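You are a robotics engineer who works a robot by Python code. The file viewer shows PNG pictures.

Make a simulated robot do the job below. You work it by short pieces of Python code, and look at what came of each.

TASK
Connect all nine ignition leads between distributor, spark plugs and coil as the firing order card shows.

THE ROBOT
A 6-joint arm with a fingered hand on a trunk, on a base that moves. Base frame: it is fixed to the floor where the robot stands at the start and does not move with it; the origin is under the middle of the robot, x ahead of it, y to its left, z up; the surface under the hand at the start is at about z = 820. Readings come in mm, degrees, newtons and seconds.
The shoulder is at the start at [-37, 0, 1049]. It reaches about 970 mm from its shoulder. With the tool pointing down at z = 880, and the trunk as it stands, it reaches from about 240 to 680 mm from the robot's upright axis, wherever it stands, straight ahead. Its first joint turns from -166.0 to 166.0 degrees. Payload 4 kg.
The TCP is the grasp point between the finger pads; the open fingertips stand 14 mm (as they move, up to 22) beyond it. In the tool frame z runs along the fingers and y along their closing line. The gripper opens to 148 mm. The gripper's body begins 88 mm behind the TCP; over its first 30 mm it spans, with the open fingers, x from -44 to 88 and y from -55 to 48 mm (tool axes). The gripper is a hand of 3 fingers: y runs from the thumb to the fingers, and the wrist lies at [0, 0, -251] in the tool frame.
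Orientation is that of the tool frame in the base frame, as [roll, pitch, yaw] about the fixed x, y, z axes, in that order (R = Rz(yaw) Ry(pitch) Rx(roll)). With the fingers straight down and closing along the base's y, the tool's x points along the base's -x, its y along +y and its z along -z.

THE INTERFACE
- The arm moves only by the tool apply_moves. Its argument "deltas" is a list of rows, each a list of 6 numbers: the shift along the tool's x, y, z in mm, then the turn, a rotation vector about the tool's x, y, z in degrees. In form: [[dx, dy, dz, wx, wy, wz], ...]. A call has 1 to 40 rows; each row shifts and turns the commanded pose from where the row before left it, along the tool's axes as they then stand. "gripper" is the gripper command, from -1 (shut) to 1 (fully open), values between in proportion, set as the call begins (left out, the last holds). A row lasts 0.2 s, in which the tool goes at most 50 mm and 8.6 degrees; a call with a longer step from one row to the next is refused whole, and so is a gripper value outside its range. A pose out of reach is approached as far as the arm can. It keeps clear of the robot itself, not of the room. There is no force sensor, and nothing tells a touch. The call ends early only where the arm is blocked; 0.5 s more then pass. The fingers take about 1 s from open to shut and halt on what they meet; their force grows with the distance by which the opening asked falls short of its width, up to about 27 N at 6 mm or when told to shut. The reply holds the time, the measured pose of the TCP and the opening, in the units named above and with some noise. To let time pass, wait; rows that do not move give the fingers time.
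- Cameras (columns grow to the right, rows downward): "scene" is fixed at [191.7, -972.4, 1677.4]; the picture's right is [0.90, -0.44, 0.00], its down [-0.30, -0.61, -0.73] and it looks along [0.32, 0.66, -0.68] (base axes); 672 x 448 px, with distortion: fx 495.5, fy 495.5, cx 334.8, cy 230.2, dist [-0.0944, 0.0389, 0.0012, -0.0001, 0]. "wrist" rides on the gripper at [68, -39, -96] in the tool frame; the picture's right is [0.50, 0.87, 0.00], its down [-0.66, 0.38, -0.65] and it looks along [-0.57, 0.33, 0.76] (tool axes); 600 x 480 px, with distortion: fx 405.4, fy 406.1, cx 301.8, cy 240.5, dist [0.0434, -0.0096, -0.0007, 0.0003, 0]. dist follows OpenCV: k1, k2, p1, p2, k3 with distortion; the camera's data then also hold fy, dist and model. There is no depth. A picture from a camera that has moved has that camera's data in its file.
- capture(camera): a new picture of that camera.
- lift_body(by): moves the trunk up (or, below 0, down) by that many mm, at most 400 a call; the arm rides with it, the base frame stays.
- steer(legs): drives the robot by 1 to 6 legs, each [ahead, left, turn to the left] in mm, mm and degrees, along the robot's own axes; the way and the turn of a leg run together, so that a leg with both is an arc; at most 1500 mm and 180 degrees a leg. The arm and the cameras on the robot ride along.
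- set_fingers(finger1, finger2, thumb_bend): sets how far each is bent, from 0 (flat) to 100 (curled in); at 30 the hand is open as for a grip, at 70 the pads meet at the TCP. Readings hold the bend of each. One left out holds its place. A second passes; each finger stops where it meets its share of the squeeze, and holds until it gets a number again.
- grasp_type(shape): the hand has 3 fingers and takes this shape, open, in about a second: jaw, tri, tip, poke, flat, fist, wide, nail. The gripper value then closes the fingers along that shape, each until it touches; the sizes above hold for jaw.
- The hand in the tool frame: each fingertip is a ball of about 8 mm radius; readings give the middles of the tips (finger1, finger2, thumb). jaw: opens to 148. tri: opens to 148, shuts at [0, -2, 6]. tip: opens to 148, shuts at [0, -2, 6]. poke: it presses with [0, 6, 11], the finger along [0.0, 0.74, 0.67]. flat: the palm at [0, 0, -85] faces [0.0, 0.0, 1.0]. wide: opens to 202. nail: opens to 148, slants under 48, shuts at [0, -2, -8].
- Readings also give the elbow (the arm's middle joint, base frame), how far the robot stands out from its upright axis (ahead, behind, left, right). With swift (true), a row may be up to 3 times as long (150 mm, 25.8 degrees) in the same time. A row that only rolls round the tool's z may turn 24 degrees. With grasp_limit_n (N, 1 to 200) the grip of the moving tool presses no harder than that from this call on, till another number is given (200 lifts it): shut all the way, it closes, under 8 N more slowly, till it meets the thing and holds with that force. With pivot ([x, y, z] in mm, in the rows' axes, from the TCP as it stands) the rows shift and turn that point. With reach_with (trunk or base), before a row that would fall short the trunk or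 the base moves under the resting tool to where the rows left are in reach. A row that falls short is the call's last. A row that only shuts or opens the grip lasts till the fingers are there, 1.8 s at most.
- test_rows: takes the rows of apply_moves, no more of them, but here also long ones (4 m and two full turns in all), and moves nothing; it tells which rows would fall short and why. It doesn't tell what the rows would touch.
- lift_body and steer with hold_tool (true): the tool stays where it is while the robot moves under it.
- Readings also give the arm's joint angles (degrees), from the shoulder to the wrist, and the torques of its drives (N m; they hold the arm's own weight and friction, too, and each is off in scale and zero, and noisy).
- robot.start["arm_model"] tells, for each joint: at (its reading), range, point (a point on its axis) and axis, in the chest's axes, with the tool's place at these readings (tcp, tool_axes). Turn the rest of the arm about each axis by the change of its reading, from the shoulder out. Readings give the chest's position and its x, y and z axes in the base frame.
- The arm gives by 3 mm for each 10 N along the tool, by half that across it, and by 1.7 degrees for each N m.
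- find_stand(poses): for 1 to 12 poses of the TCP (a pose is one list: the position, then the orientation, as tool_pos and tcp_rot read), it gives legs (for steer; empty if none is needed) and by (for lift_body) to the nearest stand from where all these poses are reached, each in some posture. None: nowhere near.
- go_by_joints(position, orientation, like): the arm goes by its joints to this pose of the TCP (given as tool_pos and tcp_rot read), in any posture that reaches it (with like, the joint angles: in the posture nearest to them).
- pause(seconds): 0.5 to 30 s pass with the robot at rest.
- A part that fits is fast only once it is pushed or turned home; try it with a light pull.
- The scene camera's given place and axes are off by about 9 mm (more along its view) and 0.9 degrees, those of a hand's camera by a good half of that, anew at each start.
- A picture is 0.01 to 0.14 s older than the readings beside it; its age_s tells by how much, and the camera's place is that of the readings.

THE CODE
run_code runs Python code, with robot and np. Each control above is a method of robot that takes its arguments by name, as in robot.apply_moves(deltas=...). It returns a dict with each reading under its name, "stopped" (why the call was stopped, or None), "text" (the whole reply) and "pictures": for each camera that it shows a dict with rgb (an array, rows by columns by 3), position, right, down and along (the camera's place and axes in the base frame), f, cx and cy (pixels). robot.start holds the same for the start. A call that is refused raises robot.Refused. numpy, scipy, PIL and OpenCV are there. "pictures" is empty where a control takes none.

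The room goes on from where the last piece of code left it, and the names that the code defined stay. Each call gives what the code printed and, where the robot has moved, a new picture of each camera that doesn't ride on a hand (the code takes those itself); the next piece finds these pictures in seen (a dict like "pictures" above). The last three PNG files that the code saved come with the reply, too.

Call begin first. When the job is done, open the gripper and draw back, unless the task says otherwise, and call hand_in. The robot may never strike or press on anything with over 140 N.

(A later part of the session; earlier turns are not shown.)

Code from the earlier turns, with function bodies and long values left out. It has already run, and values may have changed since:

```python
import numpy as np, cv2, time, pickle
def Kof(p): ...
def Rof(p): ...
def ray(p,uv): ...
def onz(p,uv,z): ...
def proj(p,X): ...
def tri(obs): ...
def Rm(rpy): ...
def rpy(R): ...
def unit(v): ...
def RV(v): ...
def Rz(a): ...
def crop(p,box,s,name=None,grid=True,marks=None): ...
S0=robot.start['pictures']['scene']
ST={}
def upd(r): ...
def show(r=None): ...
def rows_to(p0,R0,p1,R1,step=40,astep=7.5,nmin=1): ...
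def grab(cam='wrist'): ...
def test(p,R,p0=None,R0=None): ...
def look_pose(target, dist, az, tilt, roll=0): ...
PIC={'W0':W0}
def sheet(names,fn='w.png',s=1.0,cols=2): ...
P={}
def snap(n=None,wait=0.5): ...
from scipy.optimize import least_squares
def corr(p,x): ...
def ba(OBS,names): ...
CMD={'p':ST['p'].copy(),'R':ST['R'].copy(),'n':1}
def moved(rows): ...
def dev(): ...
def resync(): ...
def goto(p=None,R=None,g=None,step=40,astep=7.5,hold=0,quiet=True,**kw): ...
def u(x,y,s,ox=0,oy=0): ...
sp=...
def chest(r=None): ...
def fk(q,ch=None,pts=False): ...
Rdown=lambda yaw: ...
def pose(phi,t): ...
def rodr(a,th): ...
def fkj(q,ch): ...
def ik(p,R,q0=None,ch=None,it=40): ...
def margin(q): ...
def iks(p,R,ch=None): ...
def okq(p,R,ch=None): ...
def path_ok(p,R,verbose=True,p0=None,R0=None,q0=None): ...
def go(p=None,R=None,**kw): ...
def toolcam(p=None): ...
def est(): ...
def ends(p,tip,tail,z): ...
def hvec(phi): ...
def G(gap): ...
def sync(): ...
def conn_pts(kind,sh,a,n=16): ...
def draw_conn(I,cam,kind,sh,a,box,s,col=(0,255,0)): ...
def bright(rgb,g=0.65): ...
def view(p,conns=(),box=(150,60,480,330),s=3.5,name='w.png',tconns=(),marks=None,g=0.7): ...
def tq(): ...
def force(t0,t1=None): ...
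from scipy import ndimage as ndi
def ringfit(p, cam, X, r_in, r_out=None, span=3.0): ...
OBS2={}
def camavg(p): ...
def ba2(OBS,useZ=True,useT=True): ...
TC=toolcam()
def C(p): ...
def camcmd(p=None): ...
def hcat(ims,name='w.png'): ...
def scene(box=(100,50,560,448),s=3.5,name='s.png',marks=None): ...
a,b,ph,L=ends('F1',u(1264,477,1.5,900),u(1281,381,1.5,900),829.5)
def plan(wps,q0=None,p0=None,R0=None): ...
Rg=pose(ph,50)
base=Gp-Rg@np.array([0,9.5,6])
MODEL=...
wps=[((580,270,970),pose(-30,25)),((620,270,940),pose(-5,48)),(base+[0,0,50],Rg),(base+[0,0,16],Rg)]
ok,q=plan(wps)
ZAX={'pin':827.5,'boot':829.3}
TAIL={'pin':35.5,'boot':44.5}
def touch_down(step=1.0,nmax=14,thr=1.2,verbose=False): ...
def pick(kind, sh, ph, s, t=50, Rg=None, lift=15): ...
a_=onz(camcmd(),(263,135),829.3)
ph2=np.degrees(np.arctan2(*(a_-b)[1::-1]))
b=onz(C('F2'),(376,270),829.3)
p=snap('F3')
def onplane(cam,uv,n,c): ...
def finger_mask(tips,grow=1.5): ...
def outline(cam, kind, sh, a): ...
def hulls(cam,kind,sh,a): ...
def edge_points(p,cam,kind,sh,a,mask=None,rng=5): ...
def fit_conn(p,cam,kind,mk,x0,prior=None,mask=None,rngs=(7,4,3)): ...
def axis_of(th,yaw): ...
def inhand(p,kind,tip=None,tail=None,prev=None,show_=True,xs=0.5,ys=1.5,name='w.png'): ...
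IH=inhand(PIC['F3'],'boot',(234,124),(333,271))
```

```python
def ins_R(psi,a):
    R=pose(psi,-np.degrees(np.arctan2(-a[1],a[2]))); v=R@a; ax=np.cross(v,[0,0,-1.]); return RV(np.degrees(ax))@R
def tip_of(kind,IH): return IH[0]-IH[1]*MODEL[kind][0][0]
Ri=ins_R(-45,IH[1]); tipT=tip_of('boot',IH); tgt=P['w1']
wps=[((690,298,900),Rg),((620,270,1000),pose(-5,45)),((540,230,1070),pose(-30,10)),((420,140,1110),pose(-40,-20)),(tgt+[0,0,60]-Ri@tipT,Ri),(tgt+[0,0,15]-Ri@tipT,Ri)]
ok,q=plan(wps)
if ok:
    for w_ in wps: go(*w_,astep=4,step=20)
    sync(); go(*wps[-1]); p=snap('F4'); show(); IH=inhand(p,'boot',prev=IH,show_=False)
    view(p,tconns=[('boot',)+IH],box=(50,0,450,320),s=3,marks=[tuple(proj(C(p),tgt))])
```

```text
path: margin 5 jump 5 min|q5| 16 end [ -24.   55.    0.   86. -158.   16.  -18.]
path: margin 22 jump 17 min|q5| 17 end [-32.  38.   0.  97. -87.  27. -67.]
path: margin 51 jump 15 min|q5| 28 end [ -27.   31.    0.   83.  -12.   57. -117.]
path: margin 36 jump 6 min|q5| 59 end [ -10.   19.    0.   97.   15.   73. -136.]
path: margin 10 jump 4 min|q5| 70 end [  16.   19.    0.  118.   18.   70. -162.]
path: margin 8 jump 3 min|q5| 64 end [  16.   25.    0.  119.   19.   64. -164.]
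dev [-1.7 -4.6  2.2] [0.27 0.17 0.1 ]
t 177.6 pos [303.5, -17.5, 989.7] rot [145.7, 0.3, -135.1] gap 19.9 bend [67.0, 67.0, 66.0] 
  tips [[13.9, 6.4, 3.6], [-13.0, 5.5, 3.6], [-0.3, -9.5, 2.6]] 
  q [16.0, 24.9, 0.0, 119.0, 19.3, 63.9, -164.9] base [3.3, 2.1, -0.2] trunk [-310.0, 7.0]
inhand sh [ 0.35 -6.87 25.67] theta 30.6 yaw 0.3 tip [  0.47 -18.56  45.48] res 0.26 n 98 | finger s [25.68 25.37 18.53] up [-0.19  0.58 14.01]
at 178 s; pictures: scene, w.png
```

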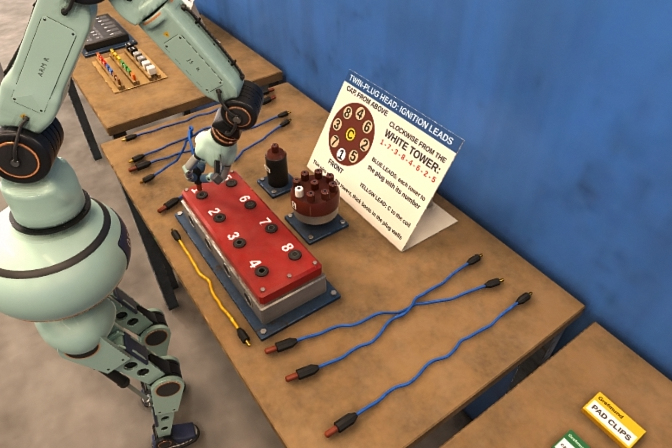

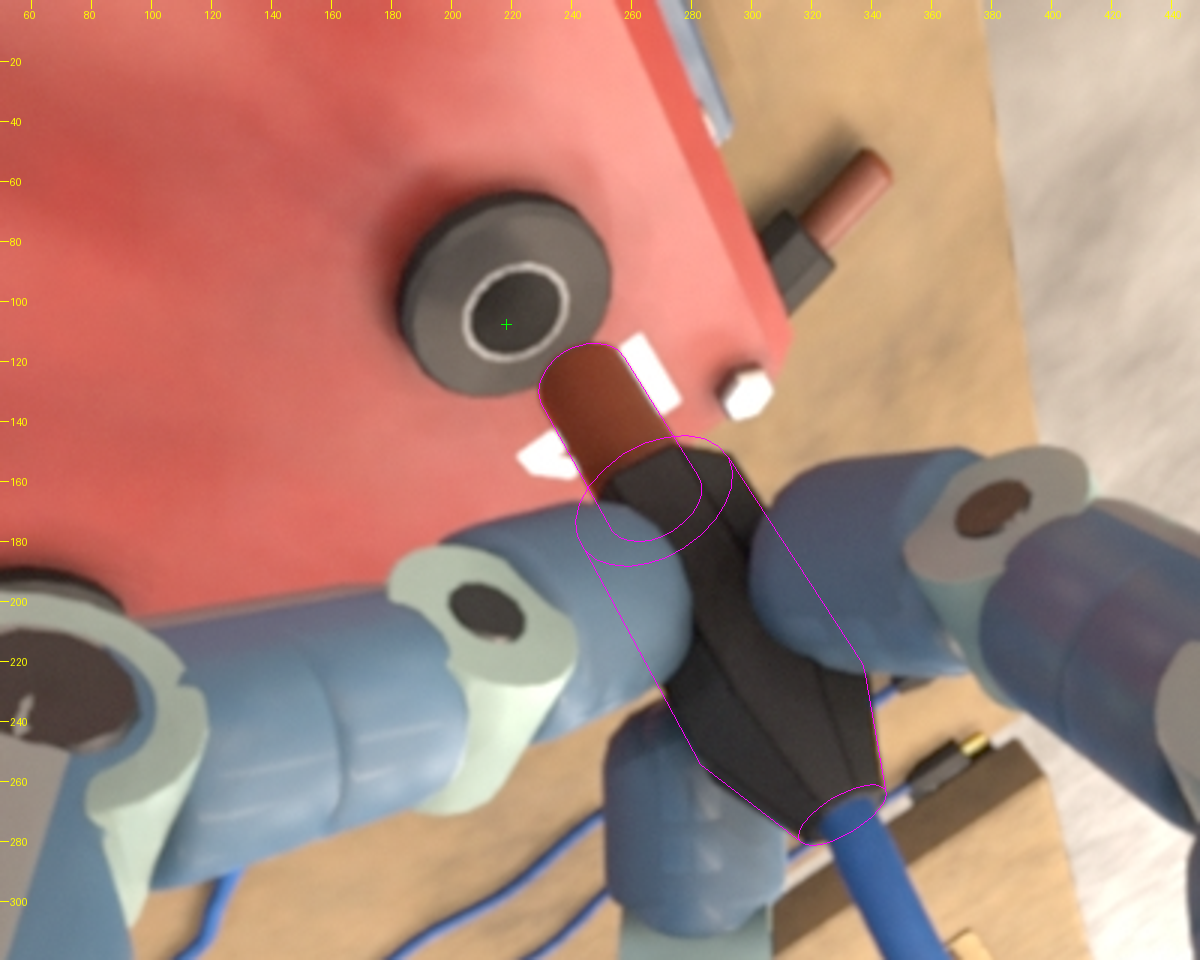

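```python
def ring_pts(p,cam,X,r,rng=1.6):
    g=p['rgb'].astype(np.float32);g=cv2.GaussianBlur(g[...,1]*.5+g[...,2]*.5,(0,0),0.6);out=[];rr=np.arange(r-rng,r+rng+.01,.1)
    for th in np.linspace(0,2*np.pi,48,endpoint=False):
        uv=proj(cam,X+np.outer(rr,[np.cos(th),np.sin(th),0]))
        if uv.min()<1 or uv[:,0].max()>598 or uv[:,1].max()>478: continue
        v=ndi.map_coordinates(g,[uv[:,1],uv[:,0]],order=3);j=int(np.argmax(v))
        if 2<j<len(rr)-3 and v[j]-max(v[:j].min(),v[j:].min())>12: out.append(uv[j])
    return np.array(out)
def circ_fit(p,cam,X0,r0,freeR=False,z=None):
    X=np.array(X0,float);r=r0
    for it in range(2):
        U=ring_pts(p,cam,X,r)
        if len(U)<12: return None,None,len(U)
        D=np.array([ray(cam,uv)[1] for uv in U]);o=cam['position']
        def res(x):
            zz=X[2] if freeR else x[2]; rr=x[2] if freeR else r
            Y=o+D*((zz-o[2])/D[:,2])[:,None]; return np.linalg.norm(Y[:,:2]-x[:2],axis=1)-rr
        s=least_squares(res,np.r_[X[:2],r if freeR else X[2]],loss='cauchy',f_scale=.15)
        if freeR: X[:2]=s.x[:2];r=s.x[2]
        else: X=s.x.copy()
    return X,r,len(U)
for grp,r0 in (('w',7.0),('t',4.3)):
    rs=[]
    for k in OBS2:
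        if k[0]!=grp: continue
        for n,uv in OBS2[k].items():
            X,r,m=circ_fit(PIC[n],C(n),onz(C(n),uv,P[k][2]),r0,True)
            if X is not None and m>36: rs.append(r)
    print(grp,np.median(rs),np.std(rs),len(rs))
obs=[]
for i,d in enumerate([(0,0,0),(0,0,35),(-25,-10,20),(15,15,25),(0,0,0)]):
    if i: goto(wps[-1][0]+d,step=15)
    p=snap('K%d'%i);cam=C(p);uv,sc=ringfit(p,cam,P['w1'],7.2,span=4);obs.append((cam,uv))
    X,r,m=circ_fit(p,cam,onz(cam,uv,P['w1'][2]),7.2,True);o,dd=ray(cam,uv);t=((P['w1']-o)[:2]@dd[:2])/(dd[:2]@dd[:2])
    print(uv,round(sc,2),X,r,m,'closest',o+dd*t,dd)
print(tri(obs),P['w1'])
IH=inhand(p,'boot',prev=IH,show_=False)
```

```text
w 6.81482727994732 0.16135167020570712 27
t 4.3071716928367 0.040746200698518566 64
[221.78 104.12] 0.93 [298.85 -10.15 927.17] 6.783656469879074 48 closest [298.8   -9.69 926.67] [-0.09  0.68 -0.73]
Traceback (most recent call last):
  File "code34", line 35, in <module>
    X,r,m=circ_fit(p,cam,onz(cam,uv,P['w1'][2]),7.2,True);o,dd=ray(cam,uv);t=((P['w1']-o)[:2]@dd[:2])/(dd[:2]@dd[:2])
                         ~~~^^^^^^^^^^^^^^^^^^^
cv2.error: OpenCV(4.12.0) /io/opencv/modules/calib3d/src/undistort.dispatch.cpp:538: error: (-215:Assertion failed) npoints >= 0 && src.isContinuous() && (depth == CV_32F || depth == CV_64F) in function 'undistortPoints'
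at 180 s; pictures: scene
```

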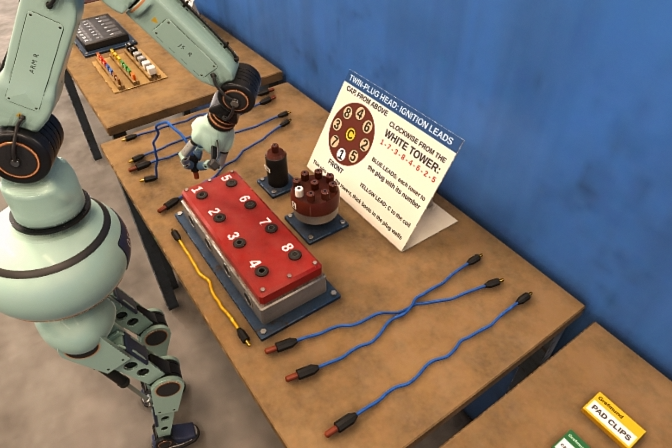

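```python
RR={'boot':6.8,'pin':4.31}
def camtool(p):
    # camera pose consistent with the averaged tool pose
    cam=C(p);R=Rof(cam)@Rof(TC).T;t=cam['position']-R@TC['position'];return cam,t,R
def measure(kind,name,IH,show_=False,wait=0.5,fit=True):
    p=snap('last',wait);cam,t,R=camtool(p)
    if fit: IH=inhand(p,kind,prev=IH,show_=False)
    uv,sc=ringfit(p,cam,P[name],RR[kind],span=3.75)
    X,r,m=circ_fit(p,cam,onz(cam,uv,P[name][2]),RR[kind],True) if uv is not None else (None,0,0)
    tip=t+R@tip_of(kind,IH);a=R@IH[1]
    if X is None or m<20: print('ring not found',sc,m); X=P[name].copy()
    else:
        LOGM.append((name,p,proj(cam,X)))
    print('ring',X-P[name],'r %.2f n %d sc %.2f'%(r or 0,m,sc),'| tip-ring',tip-X,'tilt',np.degrees(a[:2]))
    if show_: view(p,tconns=[(kind,)+IH],box=(150,40,420,300),s=3.6,marks=[tuple(proj(cam,X)),tuple(proj(cam,np.r_[tip[:2],X[2]]))+((255,0,255),)])
    return IH,X-tip,a
LOGM=[]
def align(kind,IH,d,a,h):
    # turn about the tip till the connector is upright, shift the tip to h above the socket
    tip=CMD['p']+CMD['R']@tip_of(kind,IH);R=RV(np.degrees(np.cross(a,[0,0,-1.])))@CMD['R']
    goto(tip+d+[0,0,h]-R@tip_of(kind,IH),R,step=8,astep=3)
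goto(wps[-1][0],step=15)
IH,d,a=measure('boot','w1',IH); align('boot',IH,d,a,12)
IH,d,a=measure('boot','w1',IH,True)
```

```text
inhand sh [-1.18 -6.01 27.71] theta 33.5 yaw 2.6 tip [ -0.15 -18.7   46.86] res 0.21 n 115 | finger s [26.25 26.96 18.94] up [ 2.97  3.72 16.76]
ring [0.18 0.33 0.  ] r 6.78 n 48 sc 0.94 | tip-ring [-2.25  1.2  13.28] tilt [-2.17 -0.9 ]
inhand sh [-1.41 -5.97 28.14] theta 33.9 yaw 2.8 tip [ -0.28 -18.79  47.21] res 0.23 n 115 | finger s [26.49 27.3  19.15] up [ 3.43  4.17 17.16]
ring [-0.51 -1.23  0.  ] r 6.72 n 48 sc 0.90 | tip-ring [ 0.73  0.86 10.75] tilt [-0.06 -0.8 ]
at 182 s; pictures: scene, w.png
```

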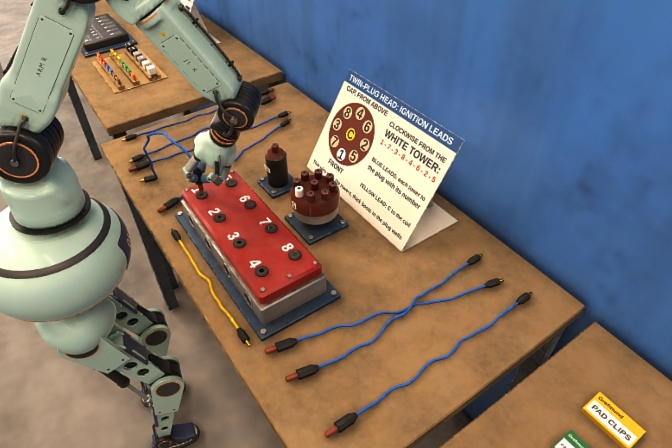

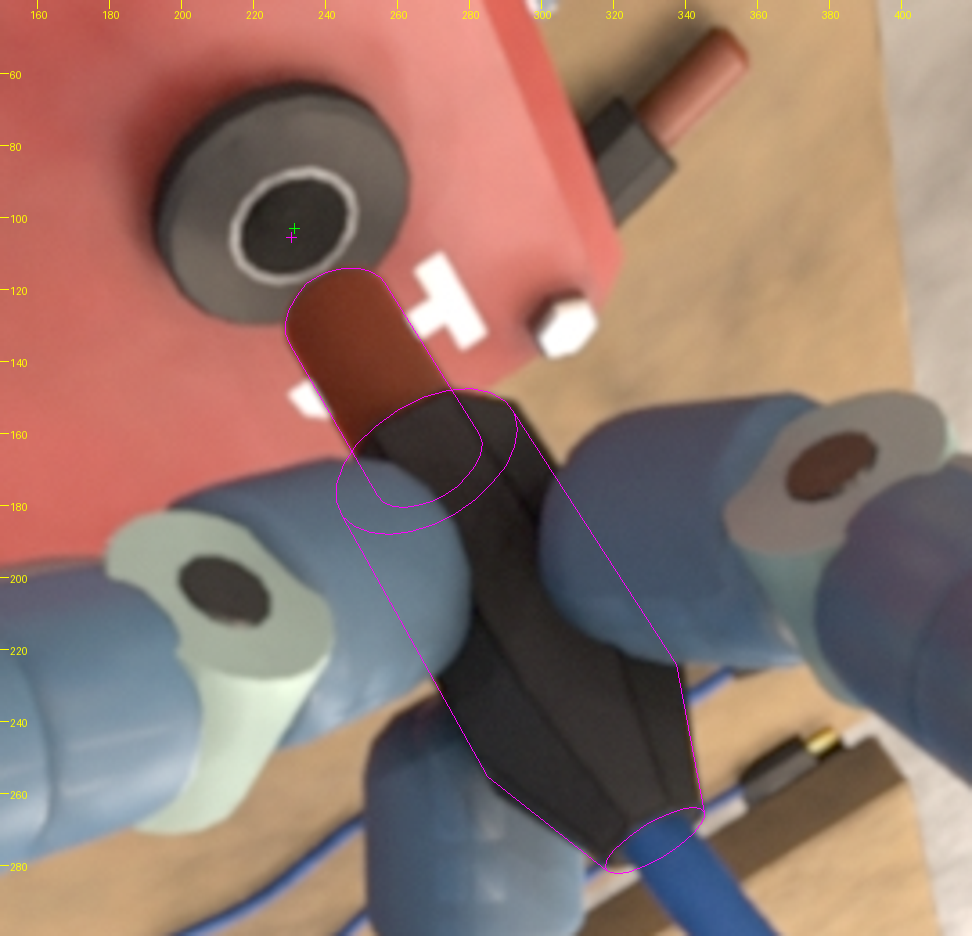

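```python
def fit_conn(p,cam,kind,mk,x0,prior=None,mask=None,rngs=(7,4,3)):
    x=np.array(x0,float)
    for rng in rngs:
        E=edge_points(p,cam,kind,*mk(x),mask,rng)
        def res(x):
            H=hulls(cam,kind,*mk(x));r=np.array([cv2.pointPolygonTest(H[k],(float(e[0]),float(e[1])),True) for e,k,w in E])
            w=np.array([w*(1 if k==0 else .5) for e,k,w in E]);r=np.sign(r)*np.sqrt(np.log1p((r/0.8)**2))*0.8*w
            return np.r_[r,prior(x)*3 if prior else []]
        s=least_squares(res,x,max_nfev=25,jac=lambda x:np.array([(res(x+d)-res(x-d))/.1 for d in np.eye(len(x))*.05]).T);x=s.x
    return x,E,float(np.sqrt(np.median(s.fun**2)))
IH,d,a=measure('boot','w1',IH); align('boot',IH,d,a,5)
goto(CMD['p']+[0,0,-0.7]);t0=tq();goto(CMD['p']+[0,0,-0.7]);t0=(t0+tq())/2;h=3.6;d0=dev()[0]
while h>-12:
    goto(CMD['p']+[0,0,-1.5]);h-=1.5;F=force(t0);print(round(h,1),F,dev()[0],ST['r']['fingertips'])
    if np.linalg.norm(F)>4: break
p=snap('last');IH2=inhand(p,'boot',prev=IH,show_=False);view(p,tconns=[('boot',)+IH],box=(150,40,420,300),s=3.6);
```

```text
inhand sh [ 0.22 -6.9  25.91] theta 30.8 yaw 0.0 tip [  0.23 -18.67  45.68] res 0.25 n 95 | finger s [25.97 25.52 18.71] up [-0.02  0.75 14.15]
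ring [-0.54 -1.19  0.  ] r 6.72 n 48 sc 0.90 | tip-ring [ 0.89 -0.05 12.07] tilt [-0.33  3.4 ]
2.1 [-0.06  0.28 -0.25] [ 0.3  -2.26 -0.85] [[13.9, 6.4, 3.6], [-13.0, 5.5, 3.6], [-0.3, -9.5, 2.6]]
0.6 [-0.09 -0.16  0.31] [-0.6  -1.96 -0.65] [[13.9, 6.4, 3.6], [-13.0, 5.5, 3.6], [-0.3, -9.5, 2.6]]
-0.9 [ 0.27 -0.28  0.14] [ 0.   -2.56 -1.25] [[13.9, 6.4, 3.6], [-13.0, 5.5, 3.6], [-0.3, -9.5, 2.6]]
-2.4 [ 0.31 -0.5   0.67] [ 1.3  -2.46 -0.95] [[13.9, 6.4, 3.6], [-13.0, 5.5, 3.6], [-0.3, -9.5, 2.6]]
-3.9 [ 0.03  0.48 -0.51] [ 1.2  -1.66 -1.55] [[13.9, 6.4, 3.6], [-13.0, 5.5, 3.6], [-0.3, -9.5, 2.6]]
-5.4 [0.19 0.95 0.69] [-0.6  -1.06 -1.55] [[13.9, 6.4, 3.6], [-13.0, 5.5, 3.6], [-0.3, -9.5, 2.6]]
-6.9 [0.79 2.58 0.97] [-0.3  -1.26 -1.35] [[13.2, 6.3, 4.3], [-13.0, 5.5, 3.6], [-0.3, -9.5, 2.6]]
-8.4 [0.46 1.04 1.41] [ 0.3  -1.66 -1.65] [[13.2, 6.3, 4.3], [-13.0, 5.5, 3.6], [-0.3, -9.5, 2.6]]
-9.9 [0.24 0.39 3.46] [ 0.8  -2.46 -0.55] [[13.2, 6.3, 4.3], [-13.0, 5.5, 3.6], [-0.3, -9.5, 2.6]]
-11.4 [0.53 1.23 3.96] [ 0.6  -1.86 -0.05] [[13.2, 6.3, 4.3], [-13.6, 7.1, 3.8], [-0.3, -9.5, 2.6]]
inhand sh [ 0.39 -7.44 27.46] theta 31.5 yaw -0.0 tip [  0.38 -19.47  47.06] res 0.33 n 63 | finger s [27.37 27.77 20.11] up [ 0.45 -0.01 14.76]
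at 191 s; pictures: scene, w.png
```

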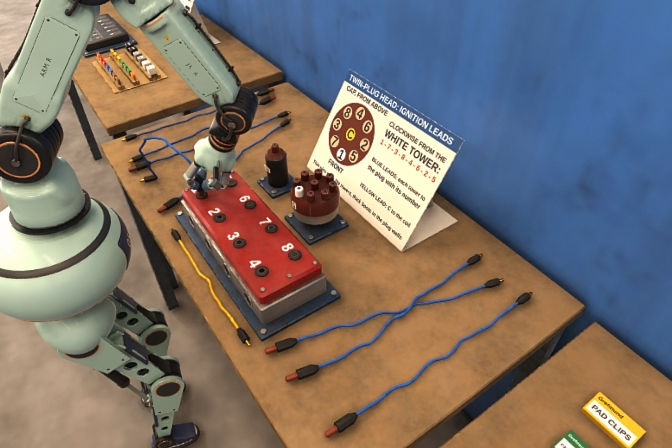

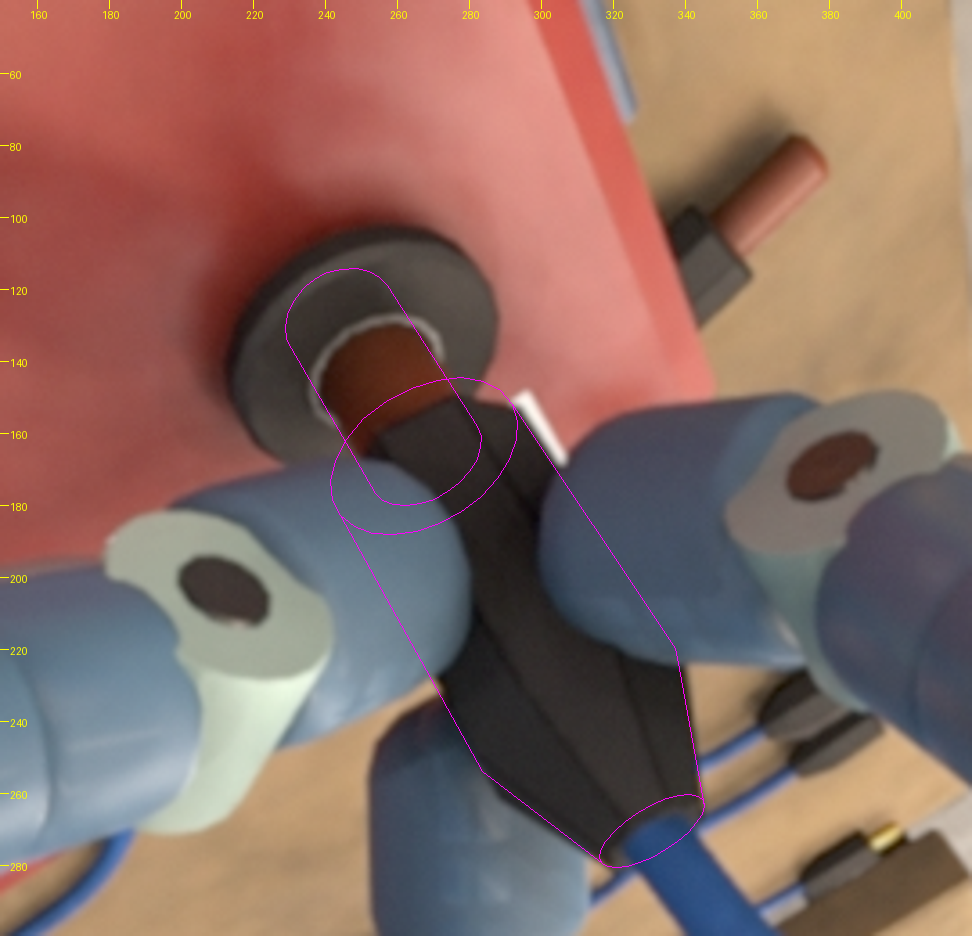

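```python
while h>-30:
    goto(CMD['p']+[0,0,-1.5]);h-=1.5;F=force(t0);print(round(h,1),F,dev()[0],ST['r']['fingertips'])
    if np.linalg.norm(F)>20: break
p=snap('last');view(p,tconns=[('boot',)+IH],box=(150,40,420,300),s=3.6);
```

```text
-12.9 [-0.06  0.87  3.39] [ 0.9  -0.96  0.65] [[13.2, 5.9, 3.7], [-13.6, 7.1, 3.8], [-0.3, -9.5, 2.6]]
-14.4 [0.99 1.83 4.54] [ 1.6  -2.46 -0.25] [[13.2, 5.9, 3.7], [-13.6, 7.1, 3.8], [-0.3, -9.5, 2.6]]
-15.9 [0.66 1.83 3.  ] [ 0.9  -0.96 -0.95] [[13.2, 5.9, 3.7], [-13.6, 7.1, 3.8], [-0.3, -9.5, 2.6]]
-17.4 [0.23 1.58 3.71] [-0.3  -1.96 -0.25] [[13.5, 7.2, 4.3], [-13.6, 7.1, 3.8], [-0.3, -9.5, 2.6]]
-18.9 [0.48 1.26 5.28] [-0.4  -1.86  0.75] [[13.5, 7.2, 4.3], [-13.6, 7.1, 3.8], [-0.3, -9.5, 2.6]]
-20.4 [1.05 2.95 9.19] [ 0.   -2.96  0.55] [[13.5, 7.2, 4.3], [-13.6, 7.1, 3.8], [-0.3, -9.5, 2.6]]
-21.9 [ 0.36  2.44 10.42] [ 0.2  -2.26  2.95] [[13.5, 7.2, 4.3], [-13.6, 7.1, 3.8], [-0.3, -9.5, 2.6]]
dev [ 0.4  -2.26  3.95] [ 0.41 -0.21 -0.06]
-23.4 [-0.15  1.93 11.75] [ 0.4  -2.26  3.95] [[13.5, 7.2, 4.3], [-13.6, 7.1, 3.8], [-0.3, -9.5, 2.6]]
-24.9 [ 0.98  0.82 10.32] [-0.5  -1.96  1.35] [[13.5, 7.2, 4.3], [-13.6, 7.1, 3.8], [-0.3, -9.5, 2.6]]
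-26.4 [-0.19  1.45  9.46] [ 1.4  -1.66  2.85] [[13.5, 7.2, 4.3], [-13.6, 7.1, 3.8], [-0.3, -9.5, 2.6]]
-27.9 [-0.64  1.9   9.43] [ 0.8  -0.86  1.45] [[13.5, 7.2, 4.3], [-13.6, 7.1, 3.8], [-0.3, -9.5, 2.6]]
-29.4 [-0.76  2.62 10.41] [ 1.8  -1.16  1.45] [[13.5, 7.2, 4.3], [-13.6, 7.1, 3.8], [-0.3, -9.5, 2.6]]
-30.9 [ 0.13  2.73 13.97] [ 1.7  -1.66  2.55] [[13.8, 7.7, 4.8], [-13.9, 7.9, 4.4], [-0.1, -9.1, 2.0]]
at 197 s; pictures: scene, w.png
```

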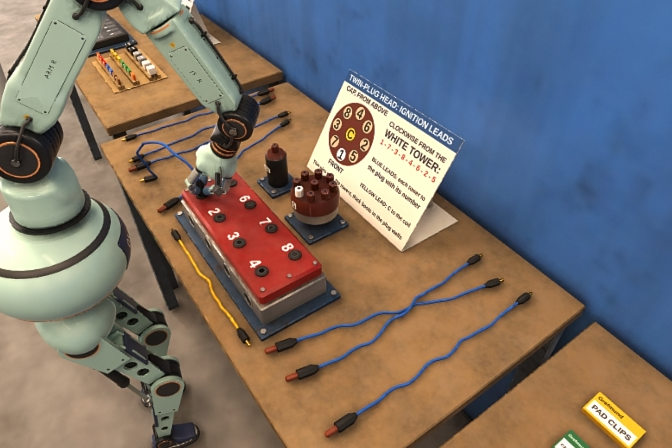

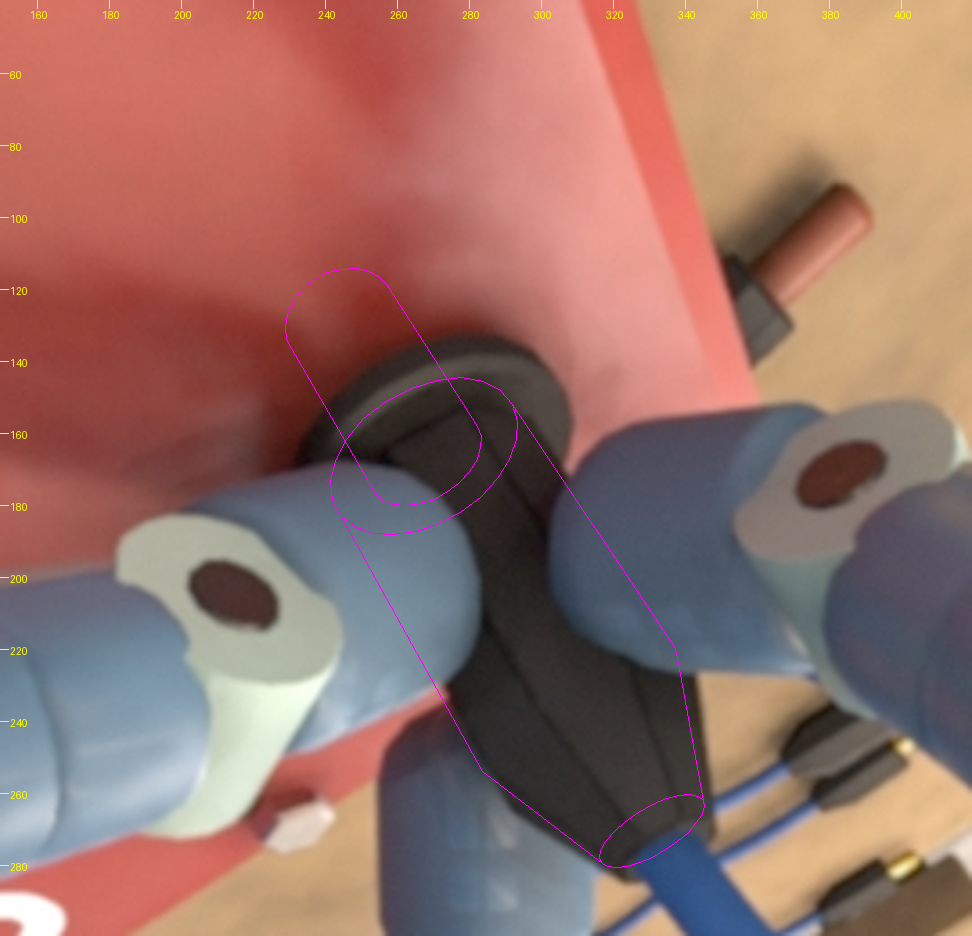

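```python
for i in range(3):
    goto(CMD['p']+[0,0,-1.2]);h-=1.2;F=force(t0);print(round(h,1),F,dev()[0])
    if np.linalg.norm(F)>19: break
print('pull')
for i in range(12):
    goto(CMD['p']+[0,0,1.2]);h+=1.2;F=force(t0);print(round(h,1),F,dev()[0])
    if F[2]<-3.5: break
p=snap('last');view(p,box=(190,100,380,300),s=3.6);
```

```text
-32.1 [-0.65  1.96 18.98] [ 1.1  -0.56  2.85]
pull
-30.9 [-1.07  2.51 14.58] [ 0.9  -0.36  1.85]
-29.7 [-3.34  4.04  8.8 ] [ 0.9  -0.26  0.95]
-28.5 [-1.51  2.03  7.11] [ 0.7  -0.96  1.25]
-27.3 [-0.06  4.05  3.54] [ 0.4  -0.86  0.45]
-26.1 [-0.58  1.4   0.43] [-0.2  -0.06 -0.55]
-24.9 [-0.61  5.14 -0.99] [-0.2  -0.16 -1.75]
-23.7 [-2.02  2.12 -5.43] [-0.1   0.04 -2.45]
at 201 s; pictures: scene, w.png
```

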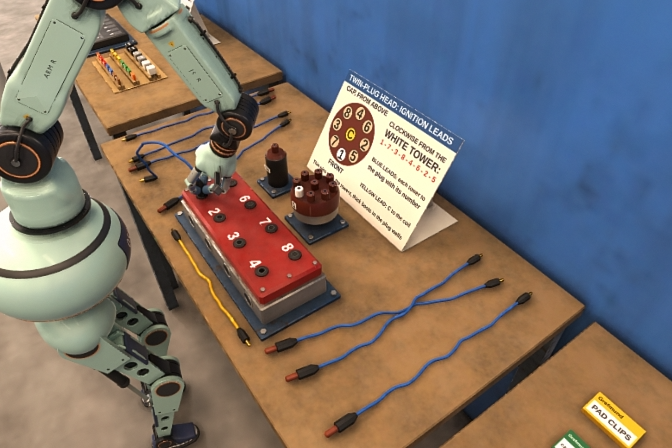

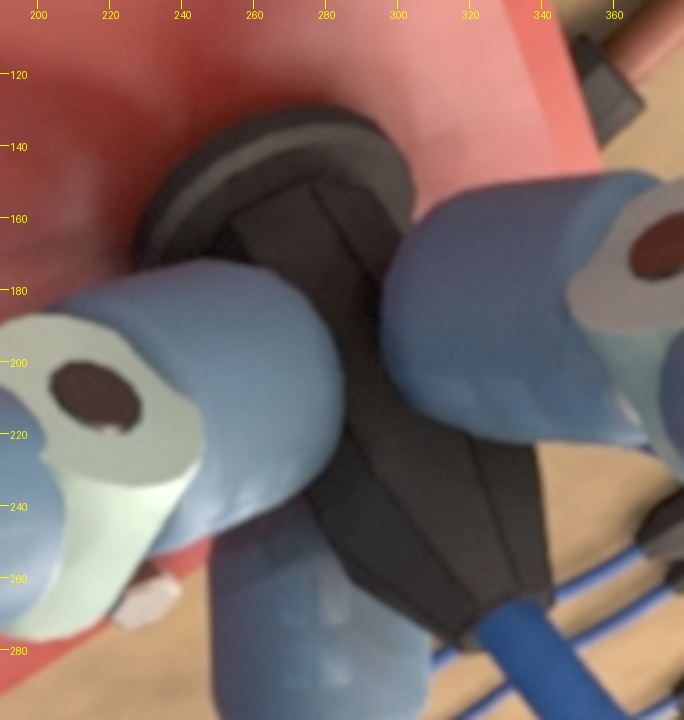

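```python
goto(CMD['p']+[0,0,-5.5],step=2); print(force(t0)); goto(CMD['p']+[0,0,3],step=2)
goto(g=G(36),hold=3)
goto(CMD['p']+hvec(-45)*45+[0,0,25],step=10); p=snap('last'); I1=view(p,box=(100,0,500,400),s=2,name=None)
go(CMD['p']+hvec(-45)*20+[0,0,90],pose(-45,-10),g=G(100))
p_,R_=look_pose((260,230,830),400,85,22); print(p_,rpy(R_)); go(p_,R_); p=snap('H1'); hcat([I1,view(p,box=(0,0,600,480),s=1.7,name=None,g=.85)])
scene((100,60,400,280),4);
```

```text
[-0.81  2.98  9.24]
[ 250.87  123.75 1084.71] [-170.34  -16.25 -126.36]
at 210 s; pictures: scene, w.png, s.png
```

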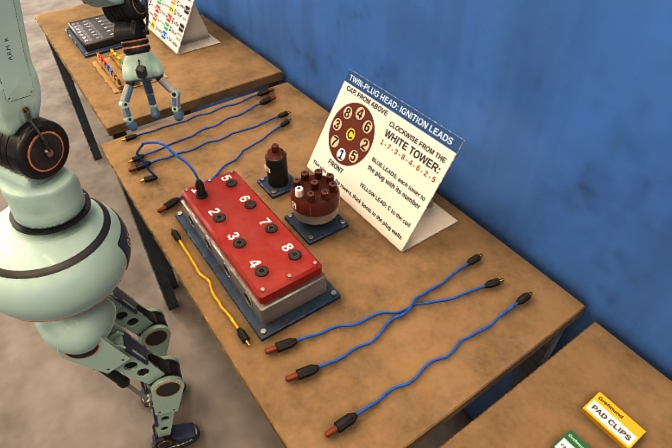

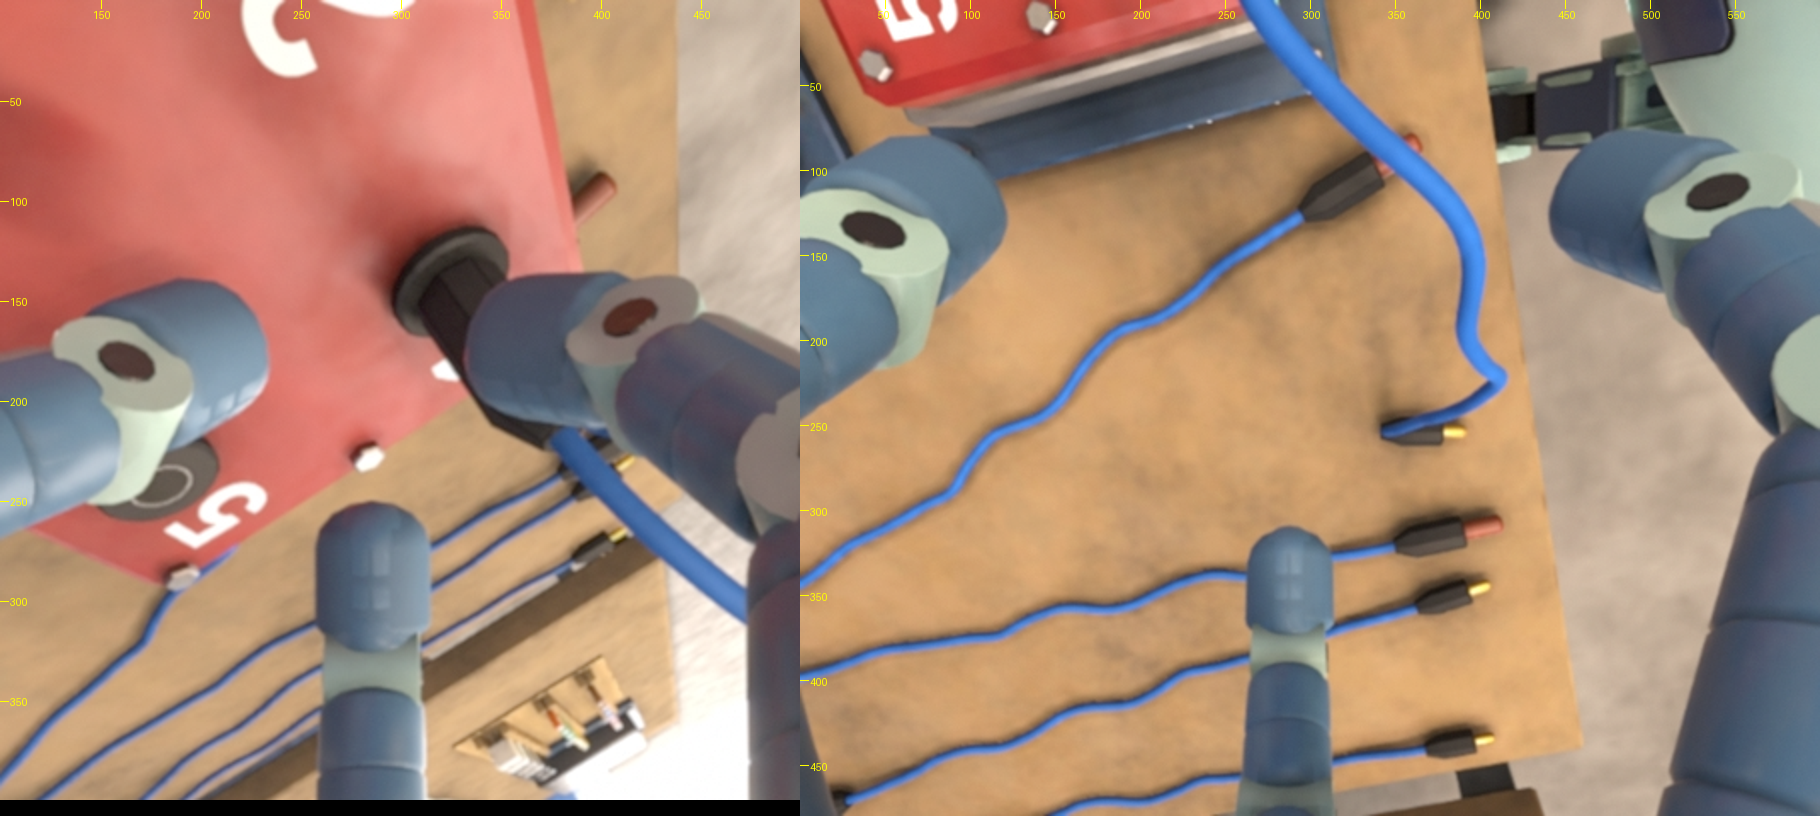

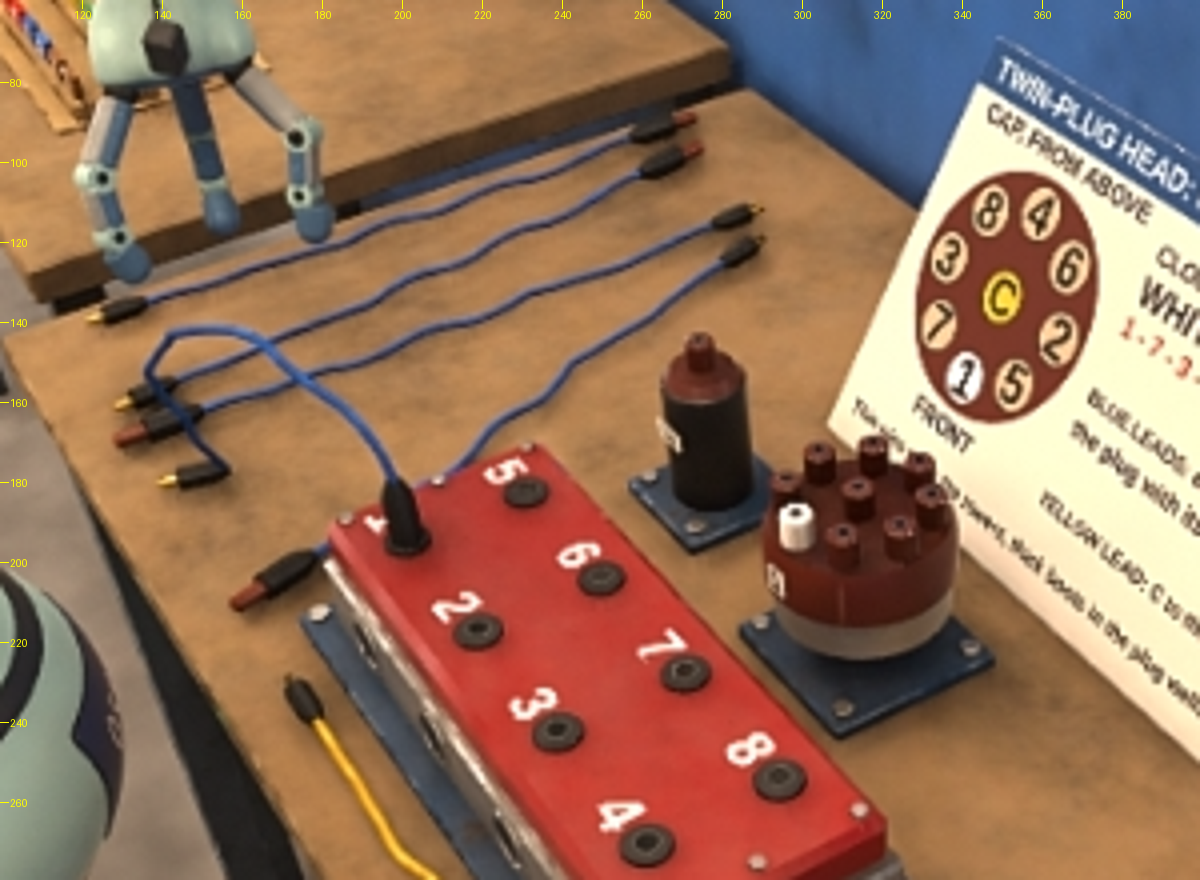

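```python
X=[P[k] for k in sp]+[P[k] for k in ['b1tip','b1tail','b2tip','b2tail','b3tip','ytip','bolt']]+[np.array([758.3,320.4,829.5])][:0]
X=np.array(X); U=np.array([u(*sp[k],3) for k in sp]+[u(*v,3) for v in [(796,1053),(891,1021),(858,1137),(956,1102),(977,1305),(748,1036),(790,993)]])
l1=ends('D1',u(558,629,1.5),u(485,628,1.5),827.5); l3=ends('D1',u(623,375,1.5),u(514,374,1.5),829.3); f4=ends('F1',u(1414,406,1.5,900),u(1430,324,1.5,900),827.5)
X=np.vstack([X,l1[0],l1[1],l3[0],l3[1],f4[0],f4[1]]); U=np.vstack([U,[u(*v,3) for v in [(364,420),(410,406),(386,511),(451,489),(875,359),(838,379)]]])
s=least_squares(lambda x:np.r_[(proj(corr(S0,x),X)-U).ravel()/0.6,x[:3]/9,x[3:]/0.9],np.zeros(6),loss='soft_l1'); SE=s.x; print(SE,(proj(corr(S0,SE),X)-U).std(0)); SC=corr(S0,SE)
for a_,b_ in [((136.5,152.5),(413,222)),((156,177.5),(344,254)),((141,142.5),(392,190))]: print(tri([(SC,a_),(C('H1'),b_)]))
print(ends('H1',(390,255),(343,253),827.5))
p_,R_=look_pose((220,240,880),330,150,40); print(p_,rpy(R_)); go(p_,R_); p=snap('H2'); view(p,box=(0,0,600,480),s=1.7,g=.85);
```

```text
[  0.28  -9.06 -18.81  -1.32  -0.07  -0.08] [0.56 0.48]
(array([183.8 , 166.84, 976.29]), [0.18, 0.18])
(array([213.42, 254.35, 823.98]), [0.02, 0.02])
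(array([ 203.05,  133.84, 1020.68]), [1.96, 1.96])
(array([167.87, 257.85, 827.5 ]), array([214.6 , 251.53, 827.5 ]), np.float64(172.28761814603652), np.float64(47.15454824526981))
[ 337.11  172.57 1035.67] [-179.6    -0.73  -59.98]
path: margin -7 jump 8 min|q5| 42 end [ -28.   10.    0.  124.   -4.   42. -179.]
Traceback (most recent call last):
  File "code40", line 9, in <module>
    p_,R_=look_pose((220,240,880),330,150,40); print(p_,rpy(R_)); go(p_,R_); p=snap('H2'); view(p,box=(0,0,600,480),s=1.7,g=.85);
                                                                  ~~^^^^^^^
  File "code15", line 14, in go
    if not ok: raise RuntimeError('path not ok')
               ^^^^^^^^^^^^^^^^^^^^^^^^^^^^^^^^^
RuntimeError: path not ok
at 210 s; pictures: none, as the robot has not moved
```

```python
ph=172.3; b=np.array([214.6,251.5,827.5]); sh=b+35.5*hvec(ph); Rg=pose(ph,50); base=sh-17*hvec(ph)-Rg@np.array([0,4.8,3.4]); base[2]=838.4
wps=[((320,260,1100),pose(250,0)),((340,280,1020),pose(ph,20)),(base-70*hvec(ph)+[0,0,60],Rg),(base-45*hvec(ph)+[0,0,16],Rg)]
ok,q=plan(wps)
if ok:
    for w_ in wps: go(*w_,g=G(50),astep=6,step=25)
    sync(); go(*wps[-1]); p=snap('H3'); view(p,[('pin',sh,hvec(ph))],box=(50,0,550,400),s=2.3)
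```

```text
path: margin 18 jump 5 min|q5| 54 end [-40.   9.   0. 113.  -4.  54. -28.]
path: margin 35 jump 5 min|q5| 55 end [-32.  28.   0. 100.  11.  64.  34.]
path: margin 42 jump 5 min|q5| 65 end [-25.  50.   0.  99.  24.  73.  16.]
path: margin 45 jump 3 min|q5| 67 end [-26.  54.   0. 101.  26.  67.  14.]
at 220 s; pictures: scene, w.png
```

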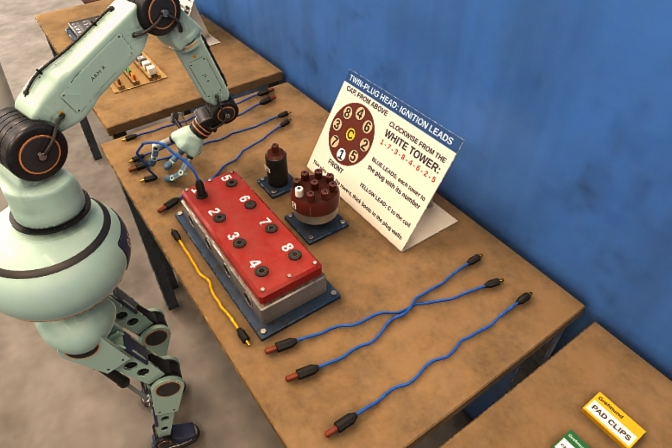

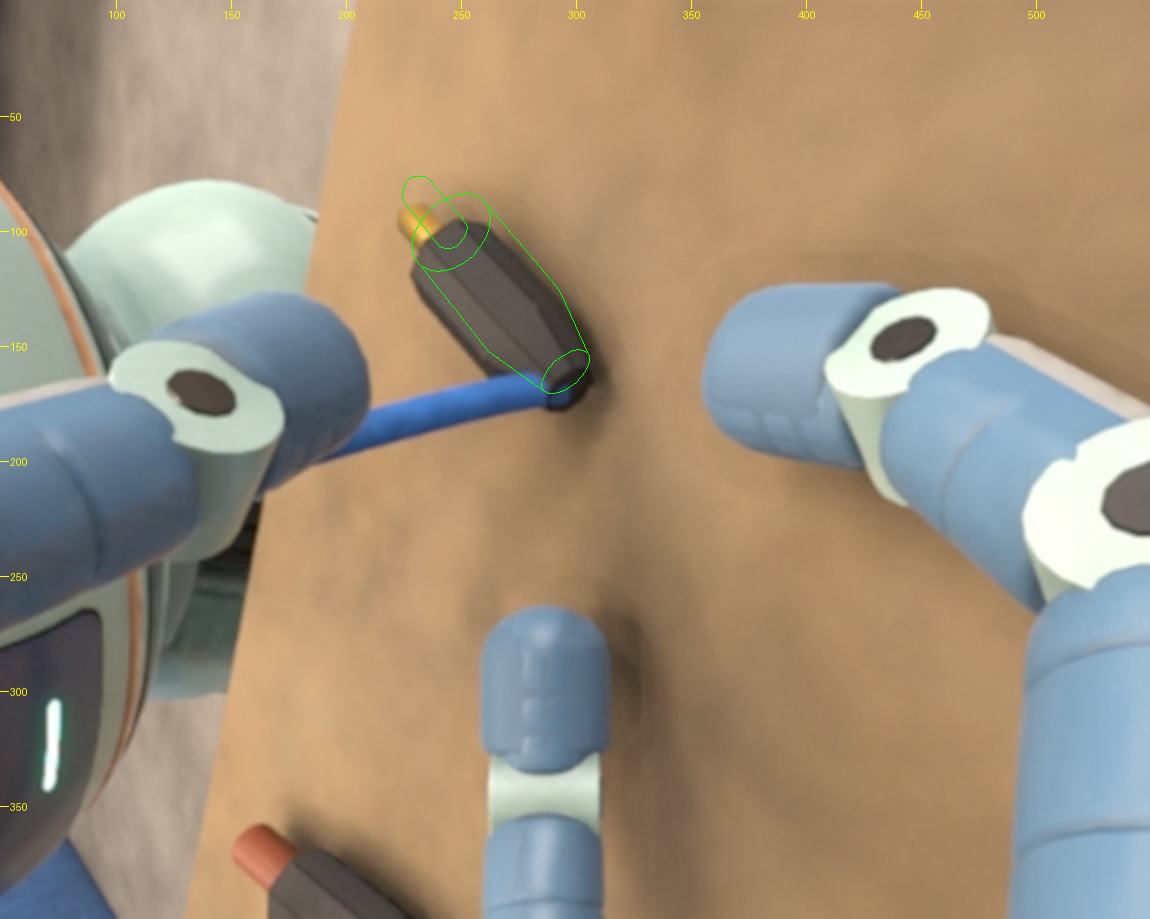

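```python
def lying(p,kind,tip=None,tail=None,prev=None,z=None,box=None,name='w.png',s=3,mask=True):
    cam=C(p);z=ZAX[kind] if z is None else z
    if prev is None:
        A=onz(cam,tip,z);B=onz(cam,tail,z);ph=np.degrees(np.arctan2(*(A-B)[1::-1]));sh=B+TAIL[kind]*hvec(ph);print('len %.1f'%np.linalg.norm(A-B),end=' ')
    else: sh,ph=prev
    mk=lambda x:(np.r_[x[:2],z],hvec(x[2]))
    x,E,r=fit_conn(p,cam,kind,mk,np.r_[sh[:2],ph],None,finger_mask(p['tips']) if mask else None,rngs=(6,3,2.5) if prev is None else (9,5,3))
    sh,a=mk(x);print('lying sh',sh,'ph %.1f res %.2f n %d'%(x[2],r,len(E)))
    if name:
        c=proj(cam,sh-a*10);view(p,[(kind,sh,a)],box=box or (c[0]-110,c[1]-110,c[0]+110,c[1]+110),s=s,name=name)
    return sh,x[2]
sh,ph=lying(p,'pin',(229,92),(298,168),name=None)
Rg=pose(ph,50); base=sh-17*hvec(ph)-Rg@np.array([0,4.8,3.4]); base[2]=838.4
go(base-20*hvec(ph)+[0,0,13],Rg,step=8); go(base+[0,0,13],Rg,step=6)
p=snap('H4'); sh,ph=lying(p,'pin',prev=(sh,ph),box=(100,60,480,360))
```

```text
len 49.0 lying sh [180.54 251.88 827.5 ] ph 174.6 res 0.23 n 109
lying sh [180.79 251.01 827.5 ] ph 174.2 res 0.26 n 106
at 222 s; pictures: scene, w.png
```

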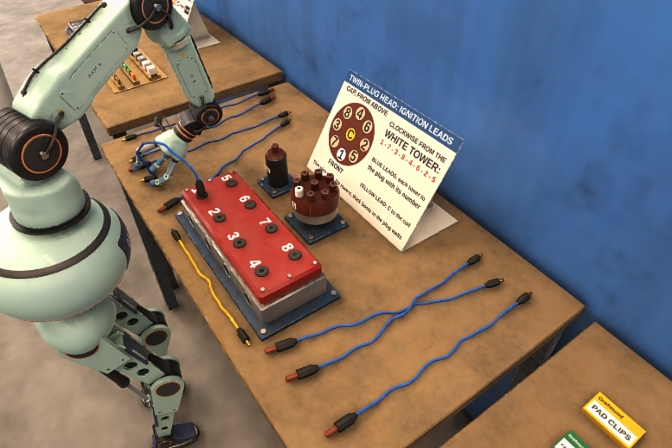

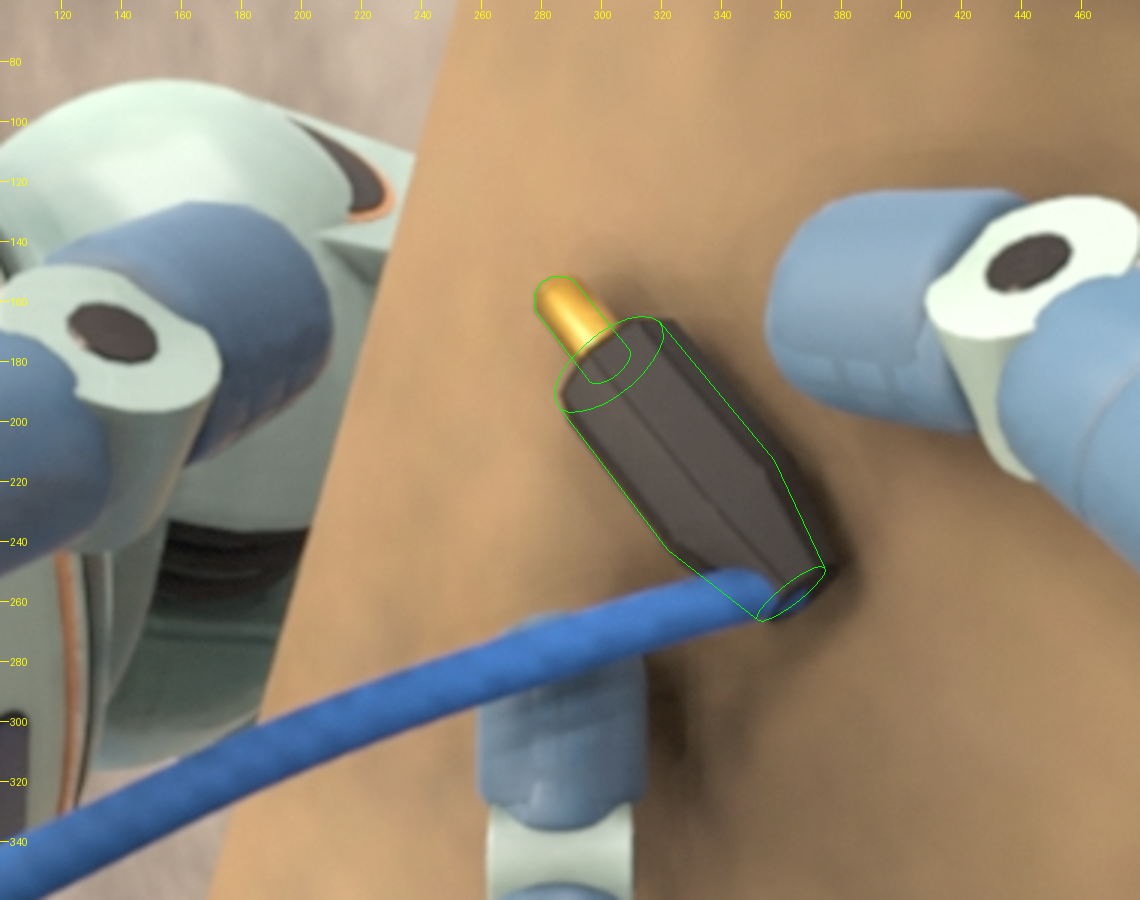

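```python
pick('pin',sh,ph,18,lift=20)
p=snap('H5'); IH=inhand(p,'pin',prev=(np.array([0.1,-5.5,18.5]),axis_of(38.5,0)))
```

```text
contact at -1.400000000000091 [0.71 0.   2.66]
closed F [ 0.58 -0.86  1.25] gap 8.1 [[13.7, 5.8, 5.3], [-12.4, 6.2, 5.9], [0.2, -6.1, 3.9]]
inhand sh [ 0.48 -3.49 18.81] theta 32.9 yaw 0.0 tip [  0.48 -10.81  30.15] res 0.33 n 73 | finger s [16.38 16.11 11.86] up [-0.47 -1.13 10.42]
at 232 s; pictures: scene, w.png
```

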